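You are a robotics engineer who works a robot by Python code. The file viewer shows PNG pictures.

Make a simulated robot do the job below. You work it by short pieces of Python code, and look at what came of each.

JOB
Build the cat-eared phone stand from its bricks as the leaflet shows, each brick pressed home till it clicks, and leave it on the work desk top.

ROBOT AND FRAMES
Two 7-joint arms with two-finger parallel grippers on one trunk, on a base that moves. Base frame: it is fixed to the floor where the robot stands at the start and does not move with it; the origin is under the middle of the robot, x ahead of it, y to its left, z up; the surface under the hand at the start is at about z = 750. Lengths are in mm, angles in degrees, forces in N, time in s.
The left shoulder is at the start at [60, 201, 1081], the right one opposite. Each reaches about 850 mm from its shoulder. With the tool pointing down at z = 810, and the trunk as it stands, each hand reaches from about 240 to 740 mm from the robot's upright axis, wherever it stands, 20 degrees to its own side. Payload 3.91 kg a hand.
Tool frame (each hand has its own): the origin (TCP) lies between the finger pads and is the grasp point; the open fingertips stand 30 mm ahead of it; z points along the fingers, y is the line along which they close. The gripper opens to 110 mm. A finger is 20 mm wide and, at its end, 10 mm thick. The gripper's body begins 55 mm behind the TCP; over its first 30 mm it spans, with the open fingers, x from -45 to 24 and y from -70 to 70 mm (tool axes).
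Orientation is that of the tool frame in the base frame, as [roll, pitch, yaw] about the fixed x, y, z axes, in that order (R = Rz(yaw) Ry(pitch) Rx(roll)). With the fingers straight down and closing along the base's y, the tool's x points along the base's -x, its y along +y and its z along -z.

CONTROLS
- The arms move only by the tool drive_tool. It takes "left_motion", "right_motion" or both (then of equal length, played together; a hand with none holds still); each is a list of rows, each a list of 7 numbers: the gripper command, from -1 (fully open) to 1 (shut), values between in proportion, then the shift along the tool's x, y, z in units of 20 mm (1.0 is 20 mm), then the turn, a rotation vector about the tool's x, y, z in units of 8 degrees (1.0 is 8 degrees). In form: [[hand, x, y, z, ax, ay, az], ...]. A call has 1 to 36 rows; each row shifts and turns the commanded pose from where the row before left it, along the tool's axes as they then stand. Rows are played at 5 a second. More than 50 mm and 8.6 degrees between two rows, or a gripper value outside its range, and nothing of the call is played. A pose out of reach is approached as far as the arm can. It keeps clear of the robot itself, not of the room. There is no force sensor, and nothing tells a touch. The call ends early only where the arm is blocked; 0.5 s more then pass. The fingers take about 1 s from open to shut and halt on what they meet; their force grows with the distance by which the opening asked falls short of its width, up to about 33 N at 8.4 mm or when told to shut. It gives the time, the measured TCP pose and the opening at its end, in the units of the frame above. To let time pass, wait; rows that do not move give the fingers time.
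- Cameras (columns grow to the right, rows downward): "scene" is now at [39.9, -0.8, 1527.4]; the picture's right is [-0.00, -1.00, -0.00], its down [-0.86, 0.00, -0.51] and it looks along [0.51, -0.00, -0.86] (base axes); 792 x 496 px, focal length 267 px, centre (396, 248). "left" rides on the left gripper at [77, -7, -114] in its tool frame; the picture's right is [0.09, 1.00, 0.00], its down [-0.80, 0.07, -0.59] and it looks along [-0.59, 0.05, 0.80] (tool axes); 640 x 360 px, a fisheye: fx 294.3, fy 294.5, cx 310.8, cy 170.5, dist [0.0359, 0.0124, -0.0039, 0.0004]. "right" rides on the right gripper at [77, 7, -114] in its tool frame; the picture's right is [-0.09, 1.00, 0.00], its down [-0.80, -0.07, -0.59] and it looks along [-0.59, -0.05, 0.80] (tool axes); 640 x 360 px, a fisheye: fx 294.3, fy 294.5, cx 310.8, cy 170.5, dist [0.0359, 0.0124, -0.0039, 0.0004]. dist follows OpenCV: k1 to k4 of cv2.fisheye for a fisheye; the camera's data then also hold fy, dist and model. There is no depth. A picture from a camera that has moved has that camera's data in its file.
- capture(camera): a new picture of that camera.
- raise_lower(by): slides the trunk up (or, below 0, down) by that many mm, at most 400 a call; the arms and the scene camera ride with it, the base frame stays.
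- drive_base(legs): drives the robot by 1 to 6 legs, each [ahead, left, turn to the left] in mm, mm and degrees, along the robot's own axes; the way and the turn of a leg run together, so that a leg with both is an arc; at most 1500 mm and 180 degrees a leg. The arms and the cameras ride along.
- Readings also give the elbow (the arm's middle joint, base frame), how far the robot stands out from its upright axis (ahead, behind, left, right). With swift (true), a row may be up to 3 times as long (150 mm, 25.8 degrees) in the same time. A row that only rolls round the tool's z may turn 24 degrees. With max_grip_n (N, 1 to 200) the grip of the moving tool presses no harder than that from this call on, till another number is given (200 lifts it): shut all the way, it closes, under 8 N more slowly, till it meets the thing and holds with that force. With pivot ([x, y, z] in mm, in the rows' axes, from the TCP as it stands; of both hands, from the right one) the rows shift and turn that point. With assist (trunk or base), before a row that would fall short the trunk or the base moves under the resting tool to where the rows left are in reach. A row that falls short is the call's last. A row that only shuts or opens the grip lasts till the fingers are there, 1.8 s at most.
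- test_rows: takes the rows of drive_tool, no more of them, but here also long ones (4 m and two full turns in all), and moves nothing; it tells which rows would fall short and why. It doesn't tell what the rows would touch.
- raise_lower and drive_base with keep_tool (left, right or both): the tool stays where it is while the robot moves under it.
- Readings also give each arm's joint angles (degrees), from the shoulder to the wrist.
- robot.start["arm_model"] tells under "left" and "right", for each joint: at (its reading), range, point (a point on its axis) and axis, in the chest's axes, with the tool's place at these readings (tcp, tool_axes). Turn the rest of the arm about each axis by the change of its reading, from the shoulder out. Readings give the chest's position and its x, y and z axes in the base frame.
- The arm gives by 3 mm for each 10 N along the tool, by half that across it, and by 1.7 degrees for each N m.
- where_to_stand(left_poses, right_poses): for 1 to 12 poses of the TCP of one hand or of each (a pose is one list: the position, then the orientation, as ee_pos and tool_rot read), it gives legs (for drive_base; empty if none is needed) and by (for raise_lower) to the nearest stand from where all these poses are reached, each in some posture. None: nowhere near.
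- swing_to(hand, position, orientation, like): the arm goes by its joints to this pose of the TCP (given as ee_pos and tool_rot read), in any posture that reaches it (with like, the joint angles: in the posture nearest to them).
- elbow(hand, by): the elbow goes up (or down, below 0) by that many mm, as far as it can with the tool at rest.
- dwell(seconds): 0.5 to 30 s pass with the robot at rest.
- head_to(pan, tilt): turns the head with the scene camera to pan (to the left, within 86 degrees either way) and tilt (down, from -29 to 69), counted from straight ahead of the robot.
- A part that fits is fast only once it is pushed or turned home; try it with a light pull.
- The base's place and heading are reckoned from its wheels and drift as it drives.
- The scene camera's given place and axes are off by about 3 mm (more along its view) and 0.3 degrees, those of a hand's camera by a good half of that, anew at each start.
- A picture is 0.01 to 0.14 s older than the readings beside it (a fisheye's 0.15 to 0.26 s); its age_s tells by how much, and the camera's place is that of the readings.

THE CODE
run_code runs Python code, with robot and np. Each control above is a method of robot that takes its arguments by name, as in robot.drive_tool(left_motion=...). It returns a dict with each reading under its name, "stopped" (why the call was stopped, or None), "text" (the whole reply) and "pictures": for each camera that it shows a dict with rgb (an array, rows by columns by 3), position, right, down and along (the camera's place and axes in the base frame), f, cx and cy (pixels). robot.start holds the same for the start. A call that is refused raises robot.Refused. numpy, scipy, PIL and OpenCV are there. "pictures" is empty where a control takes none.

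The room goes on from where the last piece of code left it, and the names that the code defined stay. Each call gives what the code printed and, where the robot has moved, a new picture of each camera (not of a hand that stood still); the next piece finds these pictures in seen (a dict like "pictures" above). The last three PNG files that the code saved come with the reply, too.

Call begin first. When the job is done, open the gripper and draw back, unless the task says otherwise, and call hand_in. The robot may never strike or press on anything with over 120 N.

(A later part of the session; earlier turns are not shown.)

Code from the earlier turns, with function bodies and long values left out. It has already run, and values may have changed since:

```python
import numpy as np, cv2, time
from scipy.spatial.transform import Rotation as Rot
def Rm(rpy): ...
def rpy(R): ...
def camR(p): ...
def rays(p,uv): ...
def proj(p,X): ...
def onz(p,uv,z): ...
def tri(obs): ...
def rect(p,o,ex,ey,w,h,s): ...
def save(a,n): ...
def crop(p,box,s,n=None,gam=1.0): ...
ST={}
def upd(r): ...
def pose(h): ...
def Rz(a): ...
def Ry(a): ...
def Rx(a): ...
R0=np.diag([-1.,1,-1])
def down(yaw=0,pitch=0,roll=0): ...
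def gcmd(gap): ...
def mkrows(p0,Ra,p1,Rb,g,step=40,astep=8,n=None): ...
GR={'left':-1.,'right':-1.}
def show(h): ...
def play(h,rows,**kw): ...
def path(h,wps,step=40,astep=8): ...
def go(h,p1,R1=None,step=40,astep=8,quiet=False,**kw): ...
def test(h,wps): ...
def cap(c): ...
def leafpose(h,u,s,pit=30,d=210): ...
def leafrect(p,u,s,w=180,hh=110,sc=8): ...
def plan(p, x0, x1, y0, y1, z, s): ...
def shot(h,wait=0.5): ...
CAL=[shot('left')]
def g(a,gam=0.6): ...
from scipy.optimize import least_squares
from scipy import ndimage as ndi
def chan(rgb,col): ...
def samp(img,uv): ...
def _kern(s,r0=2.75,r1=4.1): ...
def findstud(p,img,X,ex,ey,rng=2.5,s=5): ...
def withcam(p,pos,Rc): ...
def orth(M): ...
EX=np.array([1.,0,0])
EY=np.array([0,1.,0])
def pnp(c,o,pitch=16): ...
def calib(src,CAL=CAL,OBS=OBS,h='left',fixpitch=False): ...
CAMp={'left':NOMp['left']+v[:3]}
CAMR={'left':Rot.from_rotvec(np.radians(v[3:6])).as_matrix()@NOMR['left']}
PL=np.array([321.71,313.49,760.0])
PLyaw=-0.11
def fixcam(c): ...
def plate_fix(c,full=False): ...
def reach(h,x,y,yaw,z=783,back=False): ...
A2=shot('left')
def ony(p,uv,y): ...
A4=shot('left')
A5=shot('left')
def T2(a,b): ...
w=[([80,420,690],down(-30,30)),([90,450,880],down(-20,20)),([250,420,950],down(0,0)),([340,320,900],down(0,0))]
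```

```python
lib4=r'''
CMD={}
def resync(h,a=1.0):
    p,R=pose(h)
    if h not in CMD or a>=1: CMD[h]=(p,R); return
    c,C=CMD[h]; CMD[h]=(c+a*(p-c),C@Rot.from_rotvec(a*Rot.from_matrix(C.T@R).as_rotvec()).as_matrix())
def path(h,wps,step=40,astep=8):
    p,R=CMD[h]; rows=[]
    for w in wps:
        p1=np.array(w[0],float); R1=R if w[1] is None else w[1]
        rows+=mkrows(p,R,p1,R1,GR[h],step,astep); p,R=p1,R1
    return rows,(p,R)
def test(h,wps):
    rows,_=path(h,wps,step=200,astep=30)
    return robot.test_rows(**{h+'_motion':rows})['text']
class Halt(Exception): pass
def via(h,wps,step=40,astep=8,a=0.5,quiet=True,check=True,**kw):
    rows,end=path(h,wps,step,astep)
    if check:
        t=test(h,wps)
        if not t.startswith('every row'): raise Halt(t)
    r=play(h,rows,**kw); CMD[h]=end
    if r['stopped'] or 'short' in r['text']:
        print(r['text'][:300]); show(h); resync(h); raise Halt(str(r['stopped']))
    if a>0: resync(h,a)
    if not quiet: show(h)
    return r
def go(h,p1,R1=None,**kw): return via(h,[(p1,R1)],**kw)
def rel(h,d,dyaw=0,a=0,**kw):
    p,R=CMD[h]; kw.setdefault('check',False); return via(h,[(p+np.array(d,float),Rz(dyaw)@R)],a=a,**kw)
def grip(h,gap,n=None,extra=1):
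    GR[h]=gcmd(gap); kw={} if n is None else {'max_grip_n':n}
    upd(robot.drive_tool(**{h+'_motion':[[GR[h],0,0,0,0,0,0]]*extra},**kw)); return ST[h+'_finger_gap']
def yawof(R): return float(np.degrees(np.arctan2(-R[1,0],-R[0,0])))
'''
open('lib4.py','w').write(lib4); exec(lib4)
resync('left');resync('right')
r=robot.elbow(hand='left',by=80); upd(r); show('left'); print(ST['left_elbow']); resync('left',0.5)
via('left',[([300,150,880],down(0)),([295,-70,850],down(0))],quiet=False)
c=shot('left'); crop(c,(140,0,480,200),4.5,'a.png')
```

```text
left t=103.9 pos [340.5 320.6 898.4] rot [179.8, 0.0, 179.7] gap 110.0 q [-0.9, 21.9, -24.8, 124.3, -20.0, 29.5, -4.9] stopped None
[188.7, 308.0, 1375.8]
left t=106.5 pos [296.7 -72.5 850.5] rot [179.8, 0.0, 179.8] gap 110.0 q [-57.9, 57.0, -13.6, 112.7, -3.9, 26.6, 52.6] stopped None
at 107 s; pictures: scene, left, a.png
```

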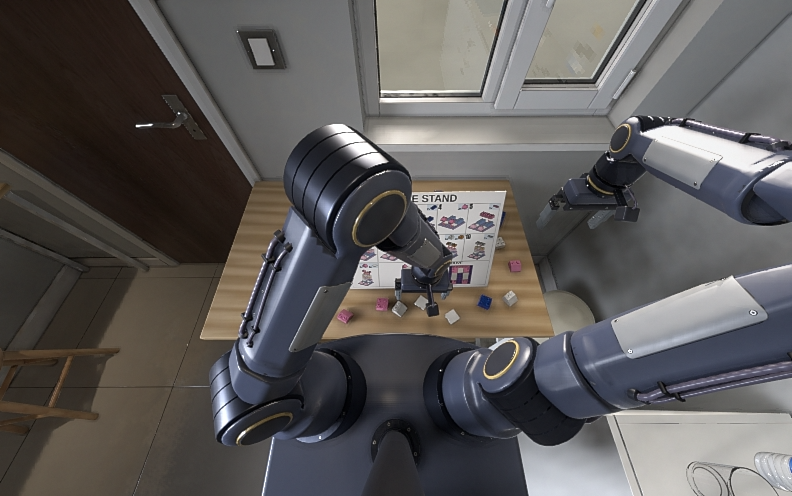

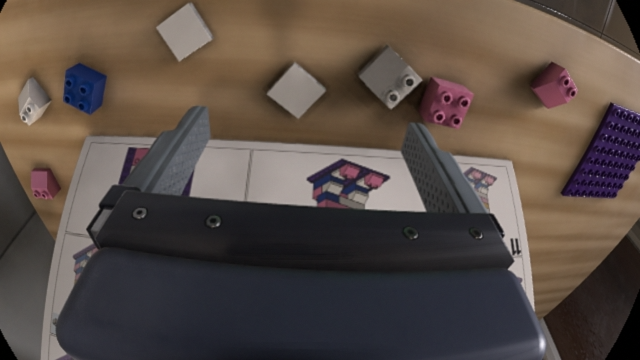

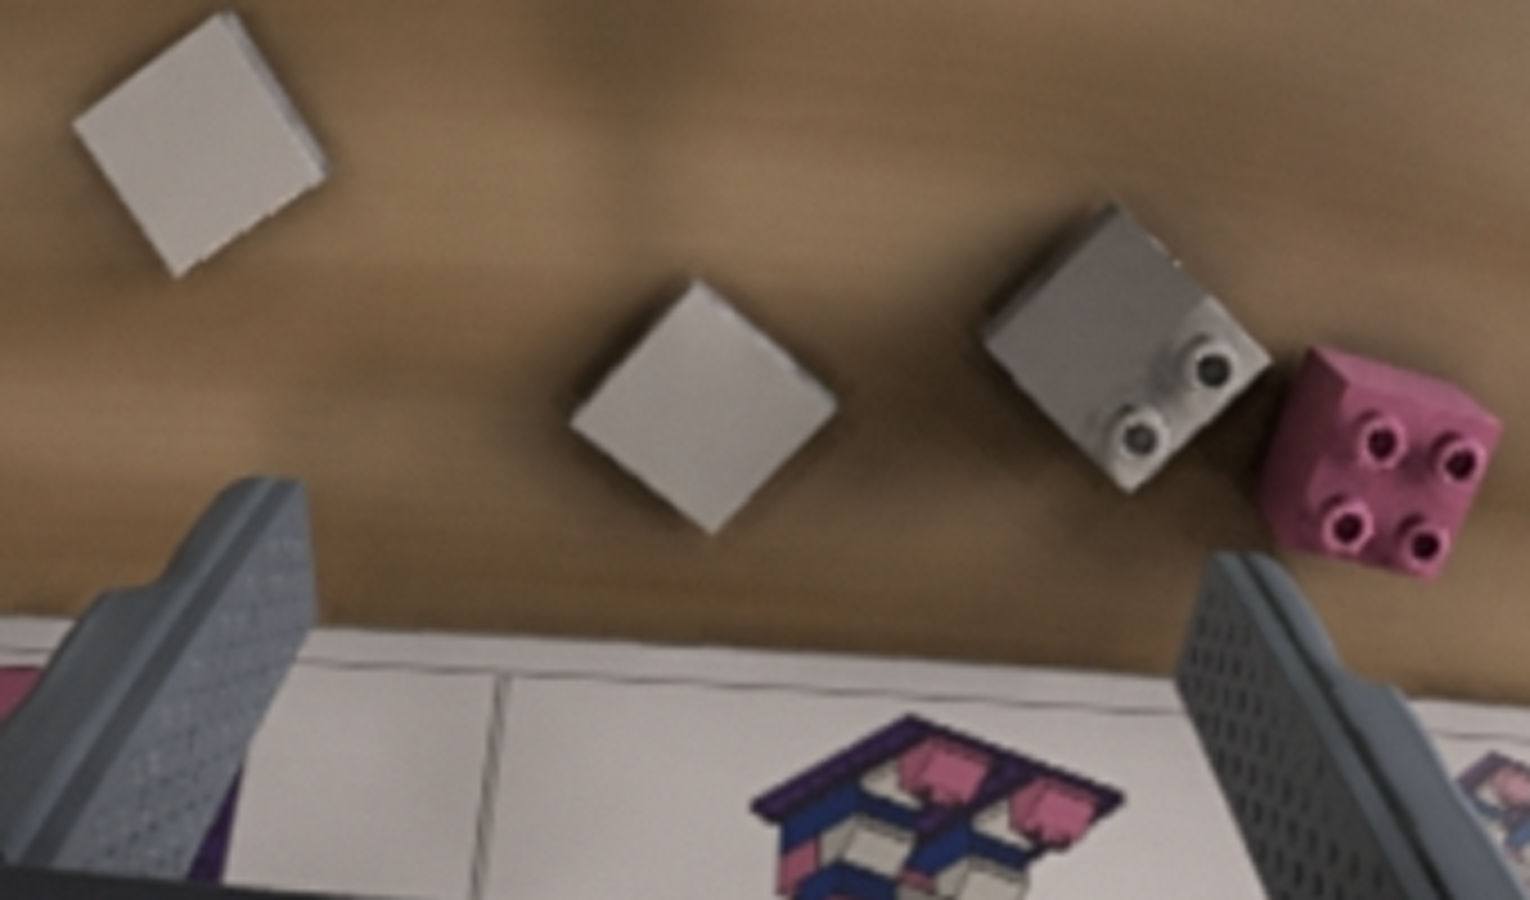

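```python
lib5=r'''
from scipy.spatial import ConvexHull
SH=4.5; BH=19.2; TH=6.4; LIP=3.5
class Poly:
    def __init__(s,V):
        s.V=np.array(V,float); h=ConvexHull(s.V); eq=[]
        for e in h.equations:
            if not any(np.allclose(e,f,atol=1e-6) for f in eq): eq.append(e)
        s.eq=np.array(eq); on=np.abs(s.V@s.eq[:,:3].T+s.eq[:,3])<1e-5; s.E=[]
        for i in range(len(s.V)):
            for j in range(i):
                f=np.where(on[i]&on[j])[0]
                if len(f)==2: s.E.append((i,j,f[0],f[1]))
def boxV(x0,x1,y0,y1,z0,z1): return [[x,y,z] for x in(x0,x1) for y in(y0,y1) for z in(z0,z1)]
STUD=Poly([[5.3*np.cos(a),5.3*np.sin(a),z] for a in np.arange(8)*np.pi/4+np.pi/8 for z in(0,SH+.3)])
class Shape:
    def __init__(s,kind,na,nb,col):
        s.kind,s.na,s.nb,s.col=kind,na,nb,col; a=8*na-.1; b=8*nb-.1; s.a,s.b=a,b
        s.H=TH if kind in('tile','plate') else BH
        if kind=='slope': V=[[x,y,z] for x,z in[(-a,0),(-a,LIP),(0,BH),(a,BH),(a,0)] for y in(-b,b)]
        else: V=boxV(-a,a,-b,b,0,s.H)
        s.poly=Poly(V)
        s.studs=np.array([[(i-(na-1)/2)*16,(j-(nb-1)/2)*16,s.H] for i in range(na) for j in range(nb) if kind!='tile' and not(kind=='slope' and i==0)]).reshape(-1,3)
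def hits(o,X,poly,R,t,eps=0.4):
    ol=R.T@(o-t); d=(X-o)@R; L=np.linalg.norm(d,axis=1); d=d/L[:,None]
    n=poly.eq[:,:3]; num=-(n@ol+poly.eq[:,3]); den=d@n.T
    with np.errstate(divide='ignore',invalid='ignore'): tt=num/den
    t0=np.where(den<0,tt,0).max(1); t1=np.where(den>=0,tt,1e9).min(1)
    return (np.minimum(t1,L-eps)-t0)>0.05
def fingers(c):
    g=c['gap']/2; out=[]
    for sg in(-1,1):
        out.append((Poly([[x,sg*y,z] for x,y,z in boxV(-11,11,g-.3,g+11,5,30.8)]),c['Rt'],c['t']))
        out.append((Poly([[x,sg*y,z] for x,y,z in boxV(-14,14,g-.3,g+19,-56,8)]),c['Rt'],c['t']))
    out.append((Poly(boxV(-45,26.5,-90,90,-110,-53)),c['Rt'],c['t']))
    return out
def occl(objs):
    out=[]
    for sh,R,t in objs:
        out.append((sh.poly,R,t))
        for s in sh.studs: out.append((STUD,R,t+R@s))
    return out
def visible(c,X,occ):
    ok=np.ones(len(X),bool); o=np.array(c['position'],float)
    for P_,R,t in occ:
        if not ok.any(): break
        ok&=~hits(o,X,P_,R,t)
    return ok
def edgepts(c,sh,R,t,ds=1.5):
    o=R.T@(np.array(c['position'])-t); P_=sh.poly; fv=P_.eq[:,:3]@o+P_.eq[:,3]; fv=fv/np.linalg.norm(o); X=[];D=[];K=[]
    for i,j,f,g_ in P_.E:
        if max(fv[f],fv[g_])<0: continue
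        a,b=P_.V[i],P_.V[j]; L=np.linalg.norm(b-a)
        if L<5: continue
        u=np.arange(1.8,L-1.7,ds); d=(b-a)/L
        sil=min(fv[f],fv[g_])<0; bot=a[2]<.01 and b[2]<.01
        for k in u: X.append(a+d*k);D.append(d);K.append(2 if bot else (0 if sil else 1))
    return np.array(X),np.array(D),np.array(K)
def prep(c):
    if 'lab' not in c:
        a=c['rgb'].astype(np.float32); y=a.mean(-1,keepdims=True)
        c['lab']=np.concatenate([y*1.0,(a-y)*1.6],-1)
    return c['lab']
def edgemeas(c,X,D,L):
    uv=proj(c,X); tg=proj(c,X+D*.2)-uv; tg/=np.linalg.norm(tg,axis=1)[:,None]; n=np.stack([-tg[:,1],tg[:,0]],1)
    s=np.arange(-L-1,L+1.01,.25); im=prep(c)
    pts=uv[:,None,None]+s[None,:,None,None]*n[:,None,None]+np.array([-1.2,0,1.2])[None,None,:,None]*tg[:,None,None]
    pr=np.stack([samp(im[...,k],pts).mean(2) for k in range(4)],-1)
    gr=np.linalg.norm(ndi.gaussian_filter1d(pr,2.2,axis=1,order=1),axis=-1)*4
    w=gr*np.exp(-.5*(s/(L*.9))**2); pk=(gr>=np.roll(gr,1,1))&(gr>=np.roll(gr,-1,1)); pk[:,:4]=False; pk[:,-4:]=False
    i=(w*pk).argmax(1); ar=np.arange(len(X)); ok=pk[ar,i]; i=np.clip(i,1,len(s)-2)
    a,b,cc=gr[ar,i-1],gr[ar,i],gr[ar,i+1]; off=s[i]+.25*np.clip(.5*(a-cc)/np.minimum(a-2*b+cc,-1e-6),-1,1)
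    ok&=(b>4)&(uv[:,0]>3)&(uv[:,0]<636)&(uv[:,1]>3)&(uv[:,1]<356)
    return uv+n*off[:,None],n,ok,b
def chan2(c,col):
    if 'ch'+col not in c: c['ch'+col]=chan(c['rgb'],col)
    return c['ch'+col]
def measure(c,parts,R,t,other,L,rng,studs=True,edges=True,wk=(1,.6,.3)):
    """parts: list of (shape,Rl,tl) in the body's frame"""
    W=[(sh,R@Rl,t+R@tl) for sh,Rl,tl in parts]; occ=fingers(c)+occl(other)+occl(W); occ2=fingers(c)+occl(other)+[(sh.poly,a,b) for sh,a,b in W]
    EXs=[];EU=[];EN=[];EW=[];SX=[];SU=[]; o=np.array(c['position'])
    for (sh,Rl,tl),(_,Rw,tw) in zip(parts,W):
        if edges:
            X,D,K=edgepts(c,sh,Rw,tw,1.5 if sh.kind!='plate' else 3); Xw=X@Rw.T+tw; Dw=D@Rw.T
            side=np.cross(Dw,Xw-o); side/=np.linalg.norm(side,axis=1)[:,None]
            v=visible(c,Xw+(o-Xw)*.003,occ)
            oth=[q for q in occ if not(q[0] is sh.poly and np.allclose(q[2],tw)) and not isinstance(q[0],int)]
            oth=fingers(c)+[q for q in oth[5:] if q[0] is STUD]
            v&=visible(c,Xw+side*.8,oth)&visible(c,Xw-side*.8,oth)
            if v.any():
                U,n,ok,b=edgemeas(c,Xw[v],Dw[v],L)
                EXs.append((X[v]@Rl.T+tl)[ok]);EU.append(U[ok]);EN.append(n[ok]);EW.append((np.array(wk)[K[v]]*np.clip(b/12,0.2,1))[ok])
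        if studs and len(sh.studs):
            S=sh.studs+[0,0,SH]; Sw=S@Rw.T+tw; v=np.ones(len(S),bool)
            for d in([4,0,0],[-4,0,0],[0,4,0],[0,-4,0]): v&=visible(c,Sw+Rw@d,occ2)
            for s_,sw in zip(S[v],Sw[v]):
                f=findstud(c,chan2(c,sh.col),sw,Rw[:,0],Rw[:,1],rng=rng)
                if f and f[3]>0.5: SX.append(Rl@s_+tl);SU.append(f[0])
    cat=lambda a,k:np.concatenate(a) if len(a) else np.zeros((0,k) if k else 0)
    return dict(EX=cat(EXs,3),EU=cat(EU,2),EN=cat(EN,2),EW=cat(EW,0),SX=np.array(SX).reshape(-1,3),SU=np.array(SU).reshape(-1,2))
def resid(c,m,R,t):
    e=((proj(c,m['EX']@R.T+t)-m['EU'])*m['EN']).sum(1) if len(m['EX']) else np.zeros(0)
    s=(proj(c,m['SX']@R.T+t)-m['SU']).ravel() if len(m['SX']) else np.zeros(0)
    return e,s
def fit(c,parts,R,t,sig,other=[],Ls=(6,4,2.5,2),frame=np.eye(3),studs=True,edges=True,wk=(1,.6,.3),verbose=True,name=''):
    """sig: prior sigmas (x,y,z mm; rx,ry,rz deg) in frame"""
    sig=np.array(sig,float); free=sig>0; v=np.zeros(free.sum())
    def P_(v):
        w=np.zeros(6); w[free]=v
        return Rot.from_rotvec(frame@np.radians(w[3:])).as_matrix()@R,t+frame@w[:3]
    for L in Ls:
        m=measure(c,parts,*P_(v),other,L,max(1.5,L*.7),studs,edges,wk)
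        def f(v):
            e,s=resid(c,m,*P_(v)); k=.12*L
            e=np.sign(e)*k*np.sqrt(np.log1p((e/k)**2)); s=np.sign(s)*k*1.5*np.sqrt(np.log1p((s/k/1.5)**2))
            return np.r_[e*m['EW']/0.8,s/0.25,v/sig[free]]
        r=least_squares(f,v,diff_step=None,x_scale=1.0); v=r.x
    R2,t2=P_(v); e,s=resid(c,m,R2,t2)
    w=np.zeros(6); w[free]=v
    info=dict(m=m,ne=len(e),ns=len(s)//2,e=float(np.median(abs(e))) if len(e) else 0,s=float(np.median(abs(s))) if len(s) else 0,w=w,inl=float((abs(e)<.6).mean()) if len(e) else 0)
    if verbose: print(name,'fit d',w,'edges %d med %.2f inl %.2f studs %d med %.2f'%(info['ne'],info['e'],info['inl'],info['ns'],info['s']))
    return R2,t2,info
I3=np.eye(3); Z3=np.zeros(3)
def one(sh): return [(sh,I3,Z3)]
def overlay(c,objs,box=None,s=5,name='a.png',gam=.75,marks=[],half=(90,65),ctr=None):
    if box is None:
        u=proj(c,objs[0][2] if ctr is None else ctr); x0=int(np.clip(u[0]-half[0],0,640-2*half[0])); y0=int(np.clip(u[1]-half[1],0,360-2*half[1])); box=(x0,y0,x0+2*half[0],y0+2*half[1])
    a=np.ascontiguousarray(crop(c,box,s,gam=gam)); occ=fingers(c)+[(sh.poly,R,t) for sh,R,t in objs]; o=np.array(c['position'])
    def dots(X,col):
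        for u in (proj(c,X)-box[:2]+.5)*s-.5: cv2.circle(a,(int(round(u[0])),int(round(u[1]))),1,col,-1)
    for k,(sh,R,t) in enumerate(objs):
        col=(0,255,0) if k==0 else (0,230,255)
        X,D,K=edgepts(c,sh,R,t,2); X=X@R.T+t; dots(X[visible(c,X+(o-X)*.003,occ)],col)
        if len(sh.studs):
            X=(sh.studs+[0,0,SH])@R.T+t; X=X[visible(c,X,occ)]
            if len(X): dots(X,col)
    for X in marks: dots(np.atleast_2d(X),(255,0,0))
    if name: save(a,name)
    return a
'''
open('lib5.py','w').write(lib5); exec(lib5)
SHP={'tile':Shape('tile',2,2,'white'),'wslope':Shape('slope',2,2,'white'),'pslope':Shape('slope',2,2,'pink'),
 'p22':Shape('brick',2,2,'pink'),'b22':Shape('brick',2,2,'blue'),'w22':Shape('brick',2,2,'white'),'g22':Shape('brick',2,2,'gold'),
 'b24':Shape('brick',4,2,'blue'),'w24':Shape('brick',4,2,'white'),'p24':Shape('brick',4,2,'pink'),
 'p26':Shape('brick',6,2,'pink'),'w26':Shape('brick',6,2,'white'),'plate':Shape('plate',8,8,'purple')}
TZ=749.3
q=fixcam(c)
def guess(q,px,z): 
    X=onz(q,np.array(px)/4.5+[140,0],z); m=X.mean(0); d=X[1]-X[0]; return m,np.degrees(np.arctan2(d[1],d[0]))
t0=time.time(); objs=[]
for nm,px,z in [('tile',[(570,423),(712,535),(838,404),(698,278)],756),('tile',[(73,124),(177,278),(326,174),(219,12)],756)]:
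    m,y=guess(q,px,z); m[2]=TZ
    R,t,inf=fit(q,one(SHP[nm]),Rz(y),m,[3,3,1,0,0,5]); print(nm,t,rpy(R)); objs.append((SHP[nm],R,t))
m,y=guess(q,[(1138,440),(1212,371)],773); y=y-90; m=m-Rz(y)@[8,0,0]; m[2]=TZ
R,t,inf=fit(q,one(SHP['wslope']),Rz(y),m,[3,3,1,0,0,5]); print(t,rpy(R)); objs.append((SHP['wslope'],R,t))
m,y=guess(q,[(1380,442),(1459,462),(1347,527),(1424,545)],773); m[2]=TZ
R,t,inf=fit(q,one(SHP['p22']),Rz(y),m,[3,3,1,0,0,5]); print(t,rpy(R)); objs.append((SHP['p22'],R,t))
print(time.time()-t0)
overlay(q,objs,box=(250,30,490,140),s=7);
```

```text
fit d [ 0.4  -0.64 -0.02  0.    0.    0.35] edges 120 med 0.18 inl 0.68 studs 0 med 0.00
tile [301.28 -81.84 749.28] [ 0.    0.   52.86]
 fit d [-0.06 -0.76 -0.11  0.    0.    0.15] edges 92 med 0.07 inl 0.97 studs 0 med 0.00
tile [ 258.35 -166.71  749.19] [ 0.    0.   31.62]
 fit d [-0.36 -0.13  0.35  0.    0.    0.58] edges 96 med 0.31 inl 0.71 studs 2 med 0.03
[280.19 -14.63 749.65] [ 0.    0.   54.92]
 fit d [ 0.33  0.29 -0.68  0.    0.   -0.81] edges 129 med 0.29 inl 0.85 studs 4 med 0.07
[295.12  36.55 748.62] [ 0.    0.   84.96]
1.4651074409484863
at 107 s; pictures: a.png
```

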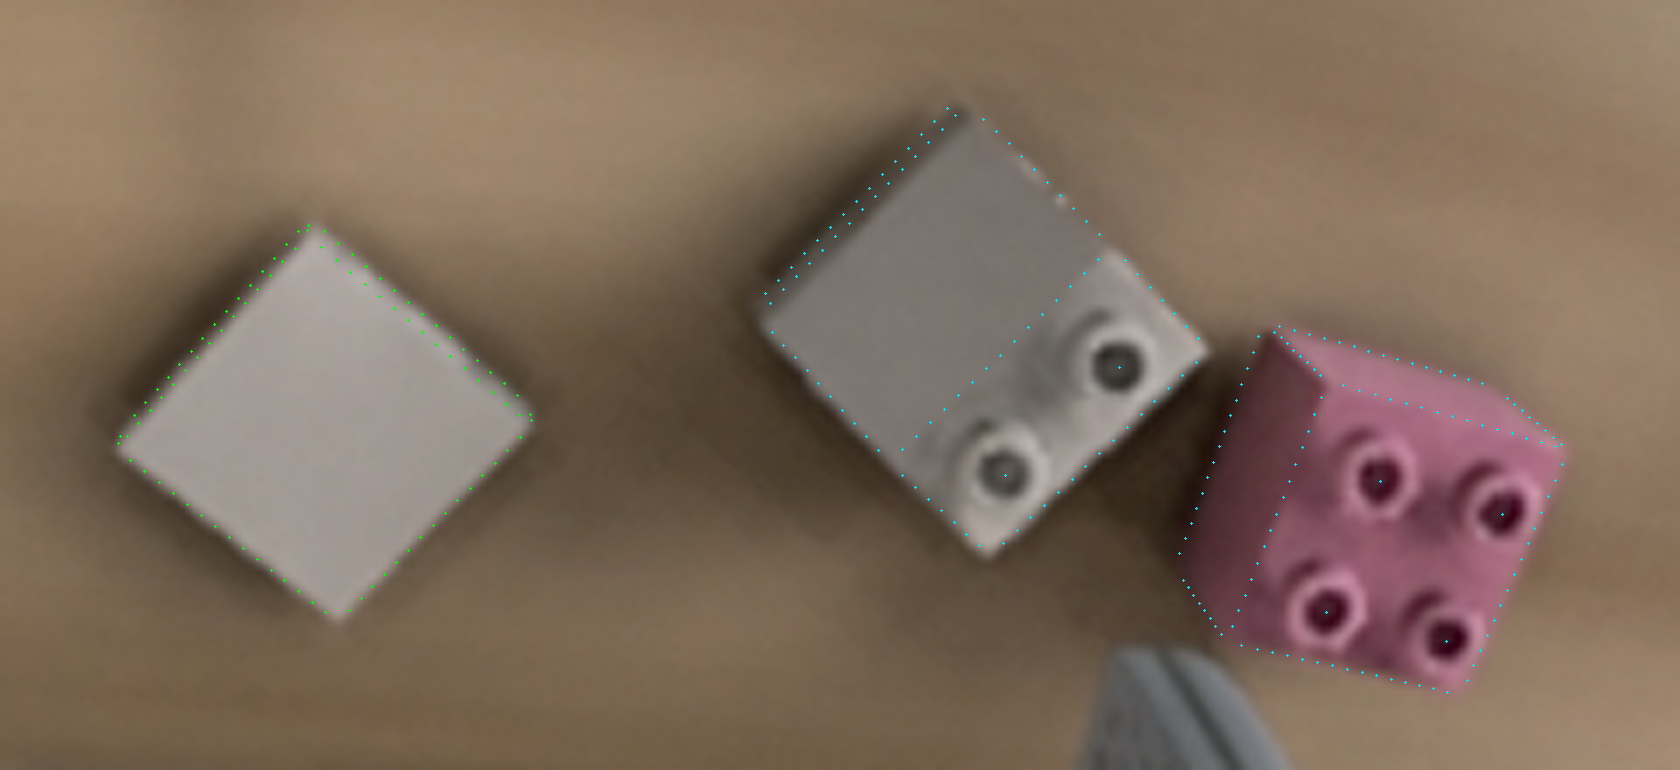

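```python
def toolcam(c):
    h=c['hand']; q=withcam(c,CAMp[h],CAMR[h]); q['t']=np.zeros(3); q['Rt']=np.eye(3); return q
tc=toolcam(c)
px=np.array([(302,482),(318,618),(1213,552),(1175,680)])/4.5+[140,0]-0.39
print(onz(tc,px,30)); print(ony(tc,px[:2],-55),ony(tc,px[2:],55))
print(grip('left',45)); c2=shot('left'); crop(c2,(230,70,390,190),8,'a.png')
# plate heights
for TH_,SH_ in [(6.4,4.5),(6.4,3.4),(9.6,4.5),(5,4.5),(6.4,4.0),(6.4,5)]:
    TH=TH_;SH=SH_; sh=Shape('plate',8,8,'purple'); out=[]
    for cc in (A2,CAL[2],CAL[5],CAL[11]):
        R,t,inf=fit(fixcam(cc),one(sh),Rz(PLyaw),PL-[0,0,TH+SH],[2,2,2,.3,.3,1],verbose=False,Ls=(4,2.5,2)); out.append((round(inf['e'],2),round(inf['inl'],2),inf['ns'],round(inf['s'],2),round(t[2],1)))
    print(TH,SH,out)
TH=6.4;SH=4.5
q=fixcam(A2);R,t,inf=fit(q,one(SHP['plate']),Rz(PLyaw),PL-[0,0,TH+SH],[2,2,2,.3,.3,1]); overlay(q,[(SHP['plate'],R,t)],box=(365,0,545,100),s=8,name='b.png');
```

```text
[[  8.96 -56.26  30.  ]
 [-10.29 -55.97  30.  ]
 [  9.1   56.42  30.  ]
 [-10.12  56.34  30.  ]]
[[ 10.66 -55.    26.43]
 [ -8.61 -55.    27.23]] [[10.66 55.   26.71]
 [-8.23 55.   26.89]]
45.0
6.4 4.5 [(0.19, 0.68, 0, 0, np.float64(750.8)), (0.58, 0.55, 56, 0.1, np.float64(749.0)), (0.75, 0.18, 54, 0.14, np.float64(750.1)), (0.24, 0.97, 55, 0.09, np.float64(749.3))]
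6.4 3.4 [(0.19, 0.68, 0, 0, np.float64(750.9)), (0.66, 0.44, 56, 0.1, np.float64(750.2)), (0.17, 0.67, 54, 0.14, np.float64(751.2)), (1.07, 0.12, 55, 0.08, np.float64(750.4))]
9.6 4.5 [(0.43, 0.54, 0, 0, np.float64(747.6)), (0.58, 0.55, 56, 0.1, np.float64(745.8)), (0.75, 0.18, 54, 0.14, np.float64(746.9)), (0.24, 0.97, 55, 0.09, np.float64(746.1))]
5 4.5 [(0.73, 0.42, 0, 0, np.float64(752.1)), (0.58, 0.55, 56, 0.1, np.float64(750.4)), (0.75, 0.17, 54, 0.14, np.float64(751.5)), (0.24, 0.97, 55, 0.09, np.float64(750.7))]
6.4 4.0 [(0.19, 0.68, 0, 0, np.float64(750.8)), (0.6, 0.5, 56, 0.1, np.float64(749.5)), (0.54, 0.56, 55, 0.14, np.float64(750.6)), (0.58, 0.51, 55, 0.08, np.float64(749.8))]
6.4 5 [(0.38, 0.65, 2, 0.09, np.float64(750.5)), (0.65, 0.46, 56, 0.1, np.float64(748.5)), (1.08, 0.33, 54, 0.15, np.float64(749.6)), (0.17, 1.0, 55, 0.08, np.float64(748.9))]
 fit d [-0.49 -1.05  1.79 -0.04 -0.14 -0.3 ] edges 180 med 0.53 inl 0.56 studs 2 med 0.14
at 109 s; pictures: scene, left, a.png, b.png
```

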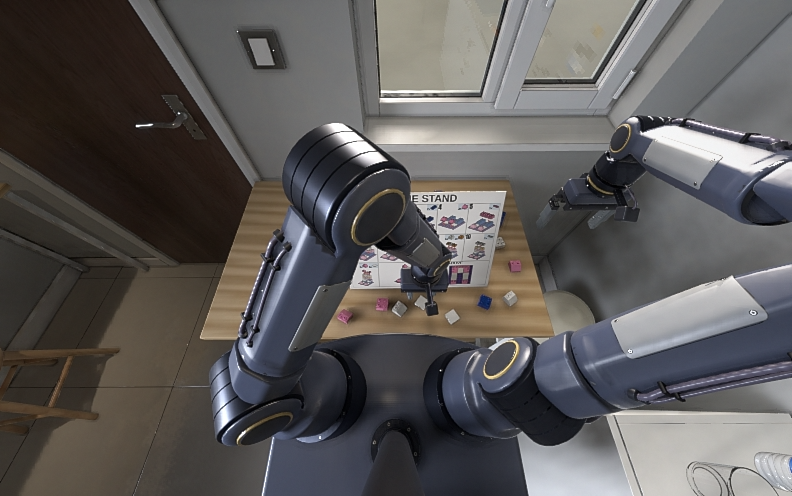

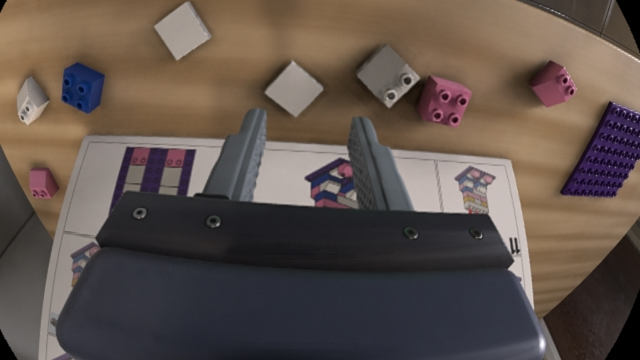

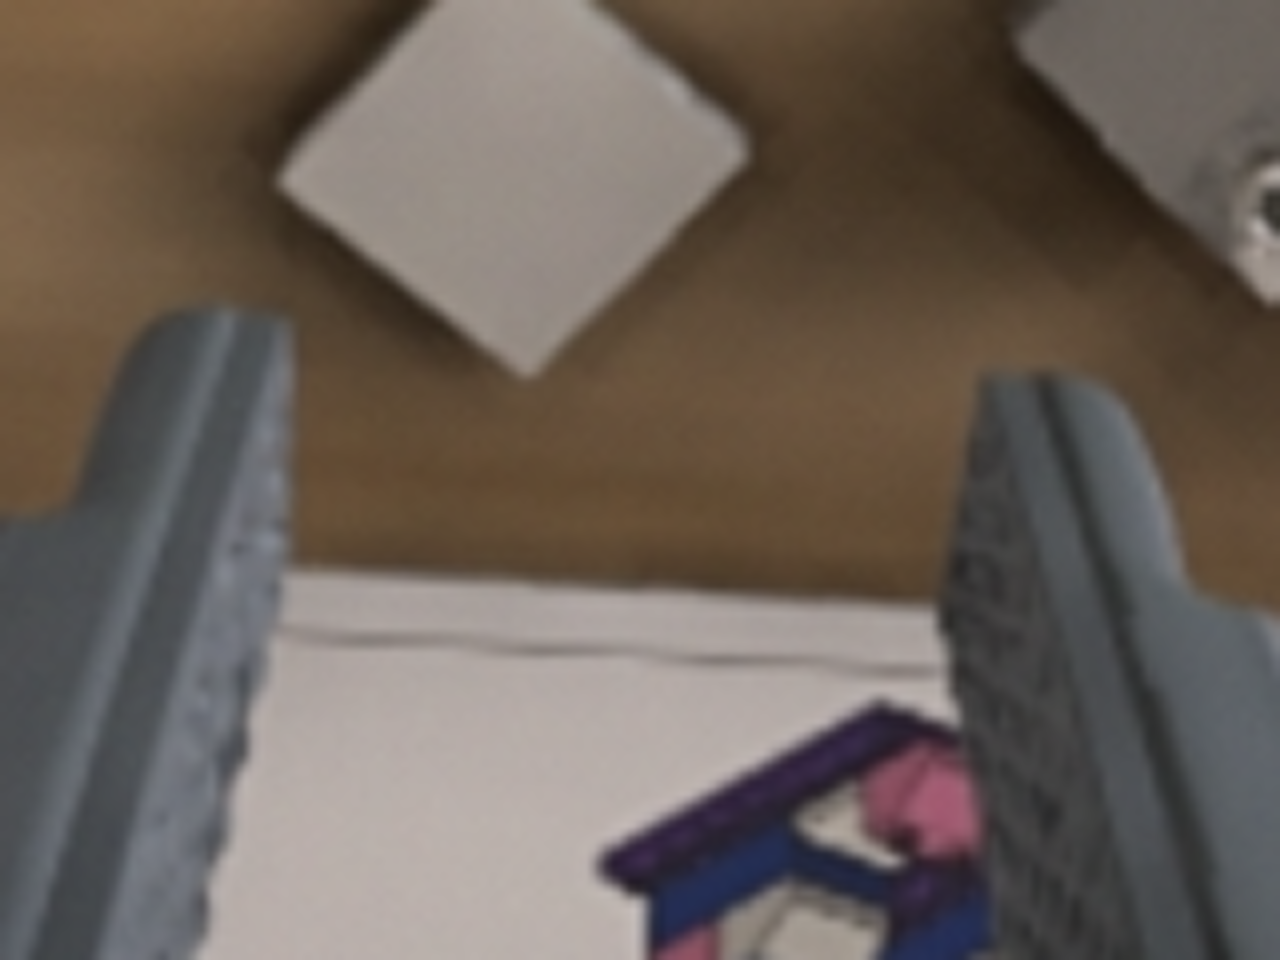

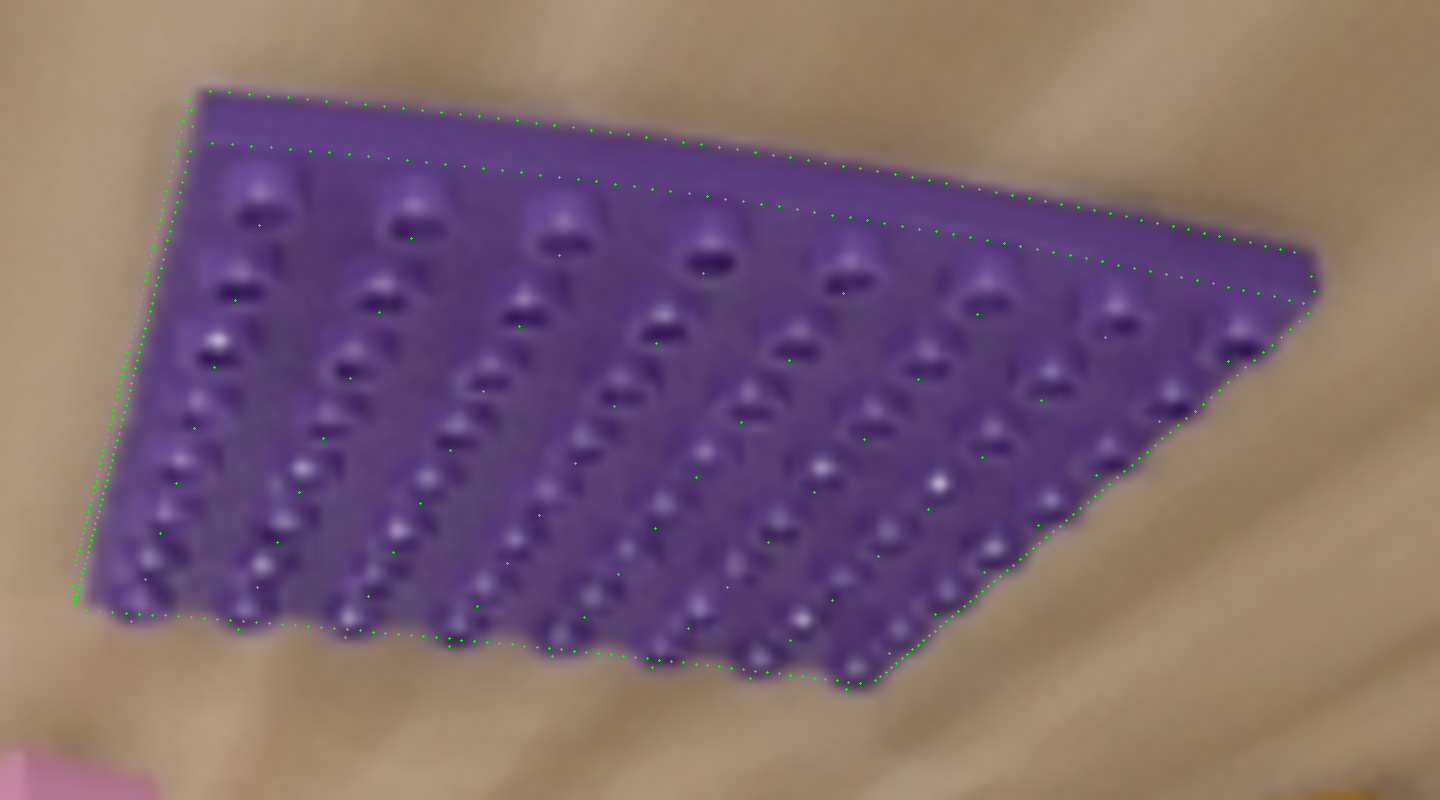

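```python
rec=[]
for cc in CAL:
    q=fixcam(cc); R,t,inf=fit(q,one(SHP['plate']),Rz(PLyaw),PL-[0,0,TH+SH],[2,2,2,.15,.15,1],verbose=False,Ls=(4,2.5),edges=False)
    m=measure(q,one(SHP['plate']),R,t,[],3,2,studs=False); rec.append((q,R,t,m))
def f(v):
    out=[]
    for q,R,t,m in rec:
        X=m['EX'].copy(); X[:,:2]*=v[0]/63.9; top=X[:,2]>3; X[:,2]=np.where(top,TH+SH-v[1],TH+SH-v[1]-v[2])
        out.append((((proj(q,X@R.T+t)-m['EU'])*m['EN']).sum(1)*m['EW'])[top])
    return np.concatenate(out)
r=least_squares(f,[63.9,4.5,6.4],loss='cauchy',f_scale=.2); print(r.x,np.median(abs(r.fun)))
show('left'); print(CMD['left'][0], c['tcp'],c2['tcp'])
```

```text
[63.57  3.61  6.4 ] 0.41674023734075016
left t=108.8 pos [298.4 -70.7 851.8] rot [179.9, -0.2, 179.9] gap 45.0 q [-57.6, 56.8, -13.5, 112.7, -3.9, 26.7, 52.2] stopped None
[295.85 -71.25 850.25] [296.6 -72.9 850.8] [298.4 -70.7 851.8]
at 109 s; pictures: none, as the robot has not moved
```

```python
for q,R,t,m in rec:
    X=m['EX']; top=X[:,2]>3; o=R.T@(q['position']-t); s=''
    Y=(onz(q,m['EU'],(t+R@[0,0,TH])[2])-t)@R
    for nm,ax,sg in [('+x',0,1),('-x',0,-1),('+y',1,1),('-y',1,-1)]:
        k=top&(sg*X[:,ax]>63.8)
        s+=' %s %6.2f(%2d,%4.0f)'%(nm,np.median(sg*Y[k,ax]) if k.sum()>4 else 0,k.sum(),np.degrees(np.arctan2(63.9-sg*o[ax],o[2])))
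    print('yaw %4.0f'%yawof(q['Rt']),s)
```

```text
yaw    0  +x  64.19(26,  31) -x   0.00( 0,   1) +y  63.45(39,  18) -y  64.38(35,  17)
yaw   -0  +x  64.09(29,  26) -x   0.00( 0,   0) +y  63.49(38,  14) -y  64.24(35,  13)
yaw   -0  +x  64.28(22,  36) -x   0.00( 0,   1) +y  63.57(32,  22) -y  64.36(26,  19)
yaw  -45  +x  64.26(27,  29) -x  63.59(23,   4) +y  63.42(26,   5) -y  64.63(30,  28)
yaw  -90  +x  64.31(42,  19) -x  63.70(38,  16) +y   0.00( 0,  -2) -y  64.80(24,  33)
yaw  -90  +x  64.34(33,  22) -x  63.58(27,  19) +y   0.00( 0,  -1) -y  64.81(22,  37)
yaw  -90  +x  64.33(43,  15) -x  63.84(38,  13) +y   0.00( 2,  -3) -y  64.70(28,  28)
yaw  -45  +x  64.28(25,  35) -x  63.71(21,  -7) +y  63.66(26,  -5) -y  64.58(26,  34)
yaw    0  +x  64.06(42,  20) -x  63.59(21,   8) +y  63.49(42,  15) -y  64.11(41,  13)
yaw   45  +x  64.06(30,  28) -x  63.60(26,   6) +y  63.50(28,  29) -y  64.00(22,   4)
yaw   90  +x  63.99(37,  15) -x  63.54(42,  20) +y  63.55(23,  33) -y   0.00( 0,  -1)
yaw   90  +x  63.90(27,  19) -x  63.60(31,  23) +y  63.54(22,  37) -y   0.00( 0,   0)
yaw   90  +x  63.88(39,  12) -x  63.52(43,  15) +y  63.52(29,  28) -y   0.00( 2,  -2)
yaw   -0  +x  64.07(25,  32) -x  63.70(10,  -3) +y  63.44(43,  17) -y  64.27(40,  15)
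at 109 s; pictures: none, as the robot has not moved
```

```python
lib6=r'''
if 'findstud0' not in globals(): findstud0=findstud
RD=2.7
def findstud(p,img,X,ex,ey,rng=2.5,s=5):
    f=findstud0(p,img,X,ex,ey,rng,s)
    if not f: return f
    Y=f[1]; an=np.arange(24)*np.pi/12; rr=np.arange(1.0,4.41,.1); dirs=np.cos(an)[:,None]*ex+np.sin(an)[:,None]*ey
    for it in range(2):
        pr=samp(img,proj(p,Y+rr[None,:,None]*dirs[:,None]))
        gr=ndi.gaussian_filter1d(pr,2.5,axis=1,order=1,mode='nearest'); i=np.clip(gr[:,5:-5].argmax(1)+5,1,len(rr)-2); ar=np.arange(24)
        a,b,cc=gr[ar,i-1],gr[ar,i],gr[ar,i+1]; r=rr[i]+.1*np.clip(.5*(a-cc)/np.minimum(a-2*b+cc,-1e-6),-1,1)
        A=np.stack([np.cos(an),np.sin(an),np.ones(24)],1); w0=np.clip(b/(np.median(b)+1e-6),0.05,1); w=w0.copy()
        for k in range(4):
            x=np.linalg.lstsq(A*w[:,None],r*w,rcond=None)[0]; w=w0/np.sqrt(1+((A@x-r)/.2)**2)
        Y=Y+ex*x[0]+ey*x[1]
    findstud.r=x[2]
    if np.linalg.norm(Y-f[1])>1: return None
    return proj(p,Y),Y,f[2],f[3]
'''
open('lib6.py','w').write(lib6); exec(lib6)
rec=[]
for cc in CAL:
    q=fixcam(cc); R,t,inf=fit(q,one(SHP['plate']),Rz(PLyaw),PL-[0,0,TH+SH],[2,2,2,.15,.15,1],verbose=False,Ls=(3,2.5),edges=False)
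    m=measure(q,one(SHP['plate']),R,t,[],3,2,studs=False); rec.append((q,R,t,m))
    X=m['EX']; top=X[:,2]>3; o=R.T@(q['position']-t); s=''
    Y=(onz(q,m['EU'],(t+R@[0,0,TH])[2])-t)@R
    for nm,ax,sg in [('+x',0,1),('-x',0,-1),('+y',1,1),('-y',1,-1)]:
        k=top&(sg*X[:,ax]>63.8)
        s+=' %s %6.2f(%4.0f)'%(nm,np.median(sg*Y[k,ax]) if k.sum()>4 else 0,np.degrees(np.arctan2(63.9-sg*o[ax],o[2])))
    print('yaw %4.0f'%yawof(q['Rt']),s,inf['ns'],round(inf['s'],3),round(findstud.r,2),t)
r=least_squares(f,[63.9,4.5,6.4],loss='cauchy',f_scale=.2); print(r.x,np.median(abs(r.fun)))
```

```text
yaw    0  +x  64.23(  31) -x   0.00(   1) +y  63.48(  18) -y  64.43(  17) 54 0.098 2.09 [320.54 313.5  748.24]
yaw   -0  +x  64.14(  26) -x   0.00(   0) +y  63.40(  14) -y  64.32(  13) 50 0.128 2.04 [321.35 313.6  748.54]
yaw   -0  +x  64.26(  36) -x   0.00(   1) +y  63.62(  22) -y  64.31(  19) 56 0.109 2.07 [321.89 313.23 749.05]
yaw  -45  +x  64.19(  29) -x  63.63(   4) +y  63.38(   5) -y  64.63(  28) 57 0.129 2.4 [322.38 313.07 748.85]
yaw  -90  +x  64.26(  19) -x  63.67(  16) +y   0.00(  -2) -y  64.74(  33) 58 0.126 2.35 [321.61 312.91 748.78]
yaw  -90  +x  64.27(  22) -x  63.60(  19) +y   0.00(  -1) -y  64.70(  37) 55 0.179 2.5 [321.55 313.83 750.18]
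yaw  -90  +x  64.35(  14) -x  63.85(  13) +y   0.00(  -3) -y  64.81(  28) 53 0.099 2.27 [321.91 313.78 747.53]
yaw  -45  +x  64.23(  35) -x  63.68(  -7) +y  63.62(  -5) -y  64.59(  33) 42 0.166 2.06 [321.58 314.55 748.82]
yaw    0  +x  64.09(  20) -x  63.57(   7) +y  63.41(  15) -y  64.23(  13) 64 0.124 2.05 [321.68 313.46 749.5 ]
yaw   45  +x  64.10(  28) -x  63.61(   6) +y  63.53(  29) -y  64.04(   4) 58 0.096 2.03 [321.89 313.75 749.59]
yaw   90  +x  63.98(  15) -x  63.59(  20) +y  63.61(  33) -y   0.00(  -1) 57 0.097 2.6 [322.5  313.76 749.26]
yaw   90  +x  63.94(  19) -x  63.70(  23) +y  63.69(  37) -y   0.00(   1) 55 0.092 2.2 [320.84 314.   749.17]
yaw   90  +x  63.91(  12) -x  63.52(  15) +y  63.45(  28) -y   0.00(  -2) 55 0.127 2.16 [322.08 313.5  749.74]
yaw   -0  +x  64.09(  32) -x  63.69(  -3) +y  63.41(  17) -y  64.33(  15) 58 0.101 2.12 [322.06 313.47 749.32]
[63.59  3.61  6.4 ] 0.43869132736058386
at 109 s; pictures: none, as the robot has not moved
```

```python
rows_=[]
for k in (2,5,11):
    q,R,t,m=rec[k]; acc=[]
    for s_ in SHP['plate'].studs:
        X=R@(s_+[0,0,SH])+t; u=proj(q,X)
        if 20<u[1]<110 and 240<u[0]<380: acc.append(rect(q,X+[8,8,0],-EY,-EX,16,16,24).astype(float))
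    a=np.mean(acc,0); ch=chan(a,'purple'); ch=(ch-ch.min())/(np.ptp(ch))*255
    a=g(a,0.6); b=np.dstack([ch]*3).astype(np.uint8)
    cs=[]
    for cx,cy in [(1,-1),(1,1)] if k!=5 else [(1,-1),(-1,-1)]:
        X=R@[cx*63.9,cy*63.9,TH]+t; im=g(rect(q,X+[8,8,0],-EY,-EX,16,16,24)); cs.append(im)
    ims=[np.ascontiguousarray(x) for x in [a,b]+cs]
    for im in ims: im[192,::4]=(0,255,0); im[::4,192]=(0,255,0)
    rows_.append(np.hstack(ims))
save(np.vstack(rows_),'a.png')
```

```text
at 109 s; pictures: a.png
```

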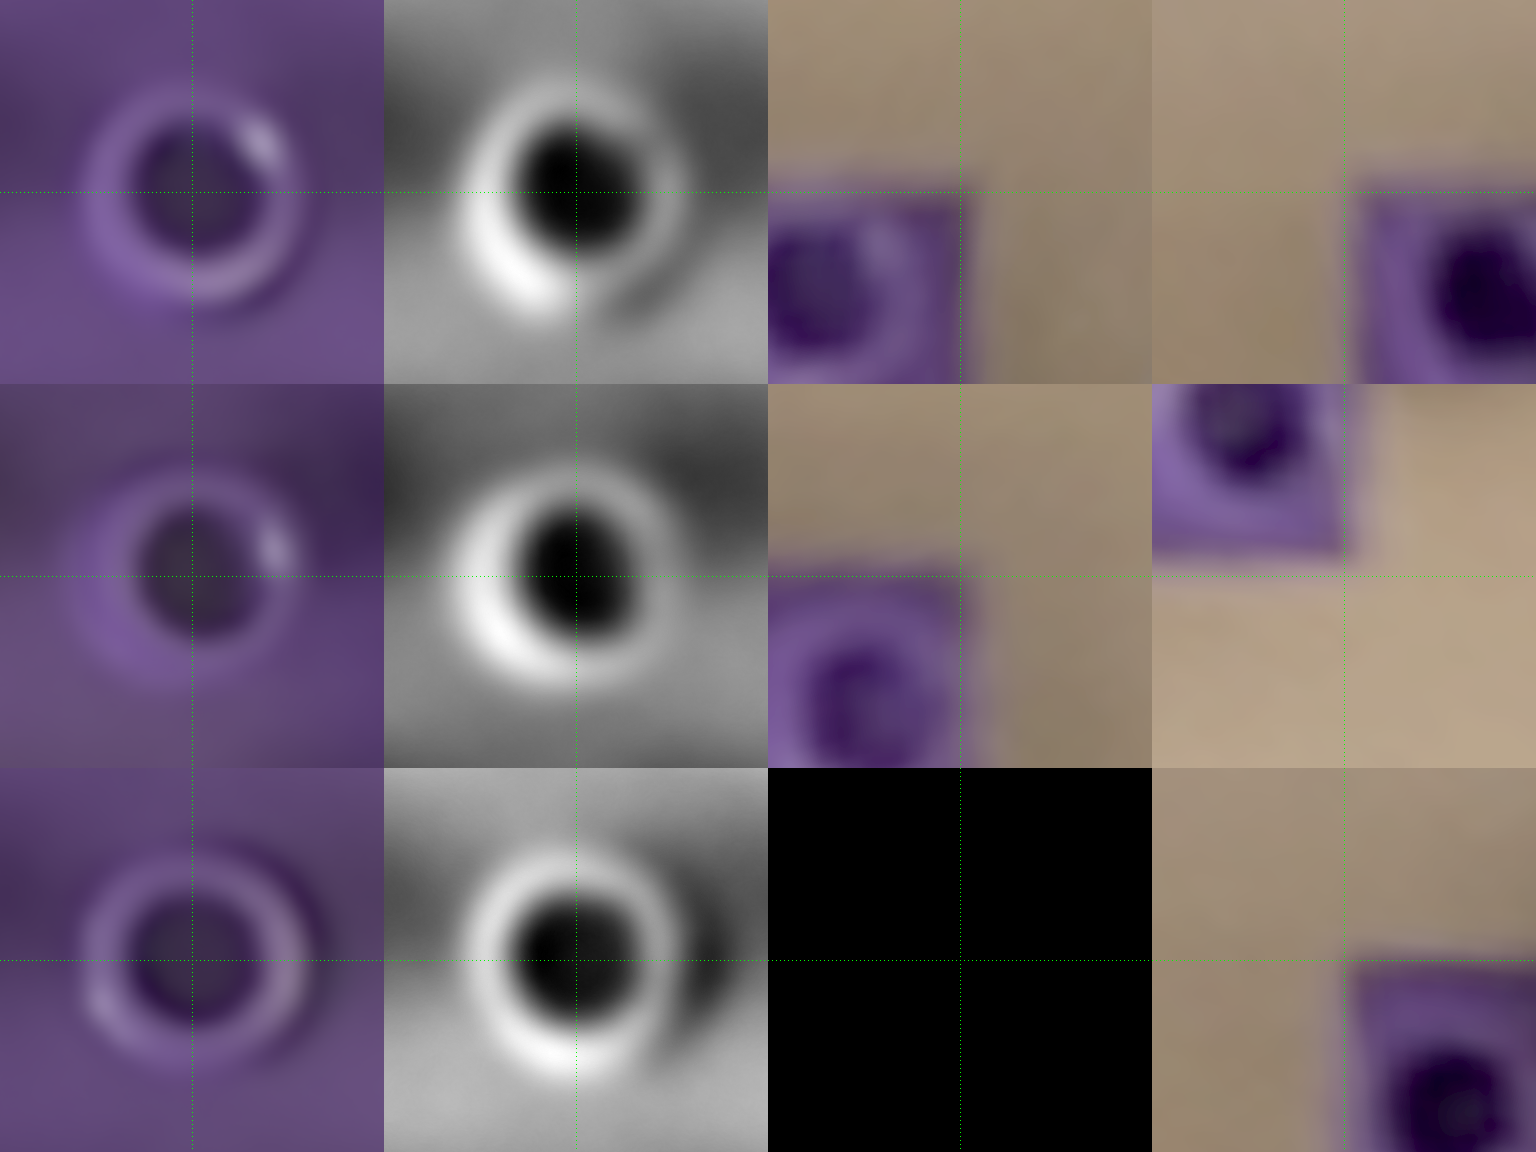

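```python
def trial(fn,nm):
    global rec
    rec=[]; ns=[];ss=[]
    for cc in CAL[::1]:
        q=fixcam(cc); q['chpurple']=fn(q['rgb'].astype(np.float32))
        R,t,inf=fit(q,one(SHP['plate']),Rz(PLyaw),PL-[0,0,TH+SH],[2,2,2,.15,.15,1],verbose=False,Ls=(3,),edges=False)
        m=measure(q,one(SHP['plate']),R,t,[],3,2,studs=False); rec.append((q,R,t,m)); ns.append(inf['ns']); ss.append(inf['s'])
    def f(v):
        out=[]
        for q,R,t,m in rec:
            X=m['EX'].copy(); X[:,:2]*=v[0]/63.9; X[:,:2]+=v[2:4]; top=X[:,2]>3; X[:,2]=TH+SH-v[1]
            out.append((((proj(q,X@R.T+t)-m['EU'])*m['EN']).sum(1)*m['EW'])[top])
        return np.concatenate(out)
    r=least_squares(f,[63.9,4.5,0,0],loss='cauchy',f_scale=.2); print(nm,r.x,np.median(abs(r.fun)),np.mean(ns),np.mean(ss))
trial(lambda a:a[...,2],'B')
trial(lambda a:40*np.log(a[...,2]+10),'logB')
trial(lambda a:a[...,2]-0.5*a[...,1],'B-.5G')
trial(lambda a:a.mean(-1),'Y')
trial(lambda a:a[...,2]-a[...,1],'B-G')
```

```text
B [63.73  4.3   0.18 -0.28] 0.08673034202898791 57.285714285714285 0.08375192270603549
logB [63.73  4.24  0.12 -0.22] 0.09035105047814981 57.357142857142854 0.09267336630031815
B-.5G [63.72  4.24  0.19 -0.31] 0.09136386014070996 57.5 0.08475854249332317
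Y [63.76  4.38  0.17 -0.26] 0.0850538065335357 56.5 0.08334280501952307
B-G [63.74  4.01  0.21 -0.48] 0.12987531176215414 54.642857142857146 0.1210407724599385
at 109 s; pictures: none, as the robot has not moved
```

```python
lib7=r'''
def chan(rgb,col):
    a=rgb.astype(np.float32)
    x={'purple':a[...,2],'blue':a[...,2],'pink':a[...,0],'gold':a[...,0]}.get(col)
    if x is None: x=a.mean(-1)
    return 40*np.log(x+10)
def look(h,wait=0.5): return fixcam(shot(h,wait))
'''
open('lib7.py','w').write(lib7); exec(lib7)
lib5=lib5.replace('a=8*na-.1; b=8*nb-.1','a=8*na-.2; b=8*nb-.2').replace('SH=4.5','SH=4.4'); open('lib5.py','w').write(lib5); exec(lib5)
SHP={k:Shape(s.kind,s.na,s.nb,s.col) for k,s in SHP.items()}
MODEL=[(SHP['plate'],I3,Z3)]; MR=Rz(-0.11); MT=np.array([321.7,313.5,749.2])
def fitmodel(q,other=[],Ls=(3.5,2),verbose=False,sig=[2,2,1.5,.12,.12,1]):
    return fit(q,MODEL,MR,MT,sig,other=other,Ls=Ls,verbose=verbose,name='model')
def inmodel(q,R,t): # tool pose in the model's frame
    return R.T@(q['t']-t),rpy(R.T@q['Rt']@R0.T)
via('left',[([300,150,870],down(0)),([338,313.5,830],down(0))])
print(grip('left',0,200))
go('left',[337.7,313.5,796],down(0),step=15)
for i in range(7):
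    q=look('left'); R,t,inf=fitmodel(q); print('cmd',CMD['left'][0],'read',q['t'],'vis',*inmodel(q,R,t),inf['ns'])
    if i<6: rel('left',[0,0,-2])
rel('left',[0,0,25],step=15)
q=look('left'); R,t,inf=fitmodel(q); print('cmd',CMD['left'][0],'read',q['t'],'vis',*inmodel(q,R,t),inf['ns'])
```

```text
0.3
cmd [338.   314.05 796.1 ] read [338.15 314.26 796.02] vis [16.33  0.23 46.82] [-0.09  0.22  0.25] 42
cmd [338.   314.05 794.1 ] read [338.91 313.59 795.27] vis [16.99  0.16 45.25] [-0.12  0.2   0.24] 41
cmd [338.   314.05 792.1 ] read [338.5  313.2  792.97] vis [16.78  0.03 43.74] [-0.09  0.2   0.25] 42
cmd [338.   314.05 790.1 ] read [337.98 313.19 791.05] vis [16.59 -0.1  41.26] [-0.1   0.17  0.26] 41
cmd [338.   314.05 788.1 ] read [337.9  313.06 790.75] vis [16.51 -0.22 41.06] [-0.03  0.11  0.26] 40
cmd [338.   314.05 786.1 ] read [338.11 312.65 790.22] vis [16.49 -0.28 41.04] [0.09 0.07 0.26] 39
cmd [338.   314.05 784.1 ] read [338.1  312.67 790.22] vis [16.52 -0.29 41.01] [0.11 0.09 0.26] 39
cmd [338.   314.05 809.1 ] read [336.97 313.18 809.2 ] vis [15.98 -0.31 59.29] [-0.08  0.21  0.24] 43
at 122 s; pictures: scene, left
```

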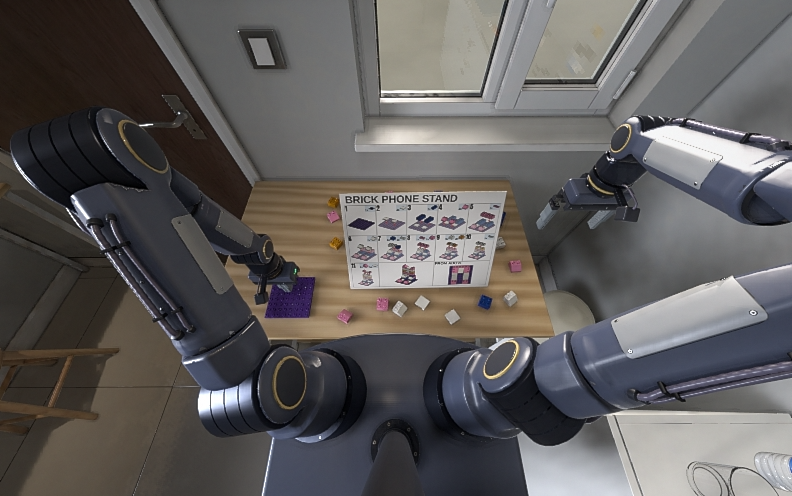

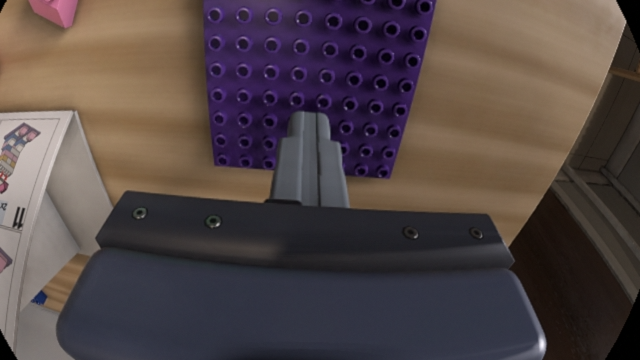

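```python
TIP=30.25; TZ=749.3
BR={'tile1':['tile',301.3,-81.8,52.9],'tile2':['tile',258.4,-166.7,31.6],'ws1':['wslope',280.2,-14.6,54.9],'p22':['p22',295.1,36.6,85.0]}
def bpose(n): k,x,y,a=BR[n]; return SHP[k],Rz(a),np.array([x,y,TZ])
def others(n): return [bpose(k) for k in BR if k!=n and np.hypot(BR[k][1]-BR[n][1],BR[k][2]-BR[n][2])<110]
def seebrick(h,n,Ls=(5,3,2),sz=0.6,q=None,sxy=3,sa=4,img='a.png'):
    if q is None: q=look(h)
    sh,R,t=bpose(n); R,t,inf=fit(q,one(sh),R,t,[sxy,sxy,sz,0,0,sa],other=others(n),Ls=Ls,name=n)
    BR[n][1:]=[t[0],t[1],rpy(R)[2]]
    if img: overlay(q,[(sh,R,t)],name=img,s=4)
    print('  in tool:',q['Rt'].T@(t-q['t']),'yaw',round(rpy(R)[2],2),'tool yaw',round(yawof(q['Rt']),2),'world',t)
    return q,R,t
grip('left',50)
via('left',[([320,250,860],down(0)),([295,100,850],down(-10)),([298,-82,850],down(-37)),([301,-82,805],down(-37))],quiet=False)
q,R,t=seebrick('left','tile1')
```

```text
left t=125.9 pos [301.5 -83.2 805.4] rot [-179.9, 0.2, 143.1] gap 49.9 q [-52.3, 64.7, -8.1, 109.3, -16.5, 21.7, 27.1] stopped None
tile1 fit d [ 0.31 -1.48  0.46  0.    0.   -0.15] edges 94 med 0.22 inl 0.95 studs 0 med 0.00
  in tool: [ 0.02  1.08 55.41] yaw 52.75 tool yaw -36.91 world [301.61 -83.28 749.76]
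at 126 s; pictures: scene, left, a.png
```

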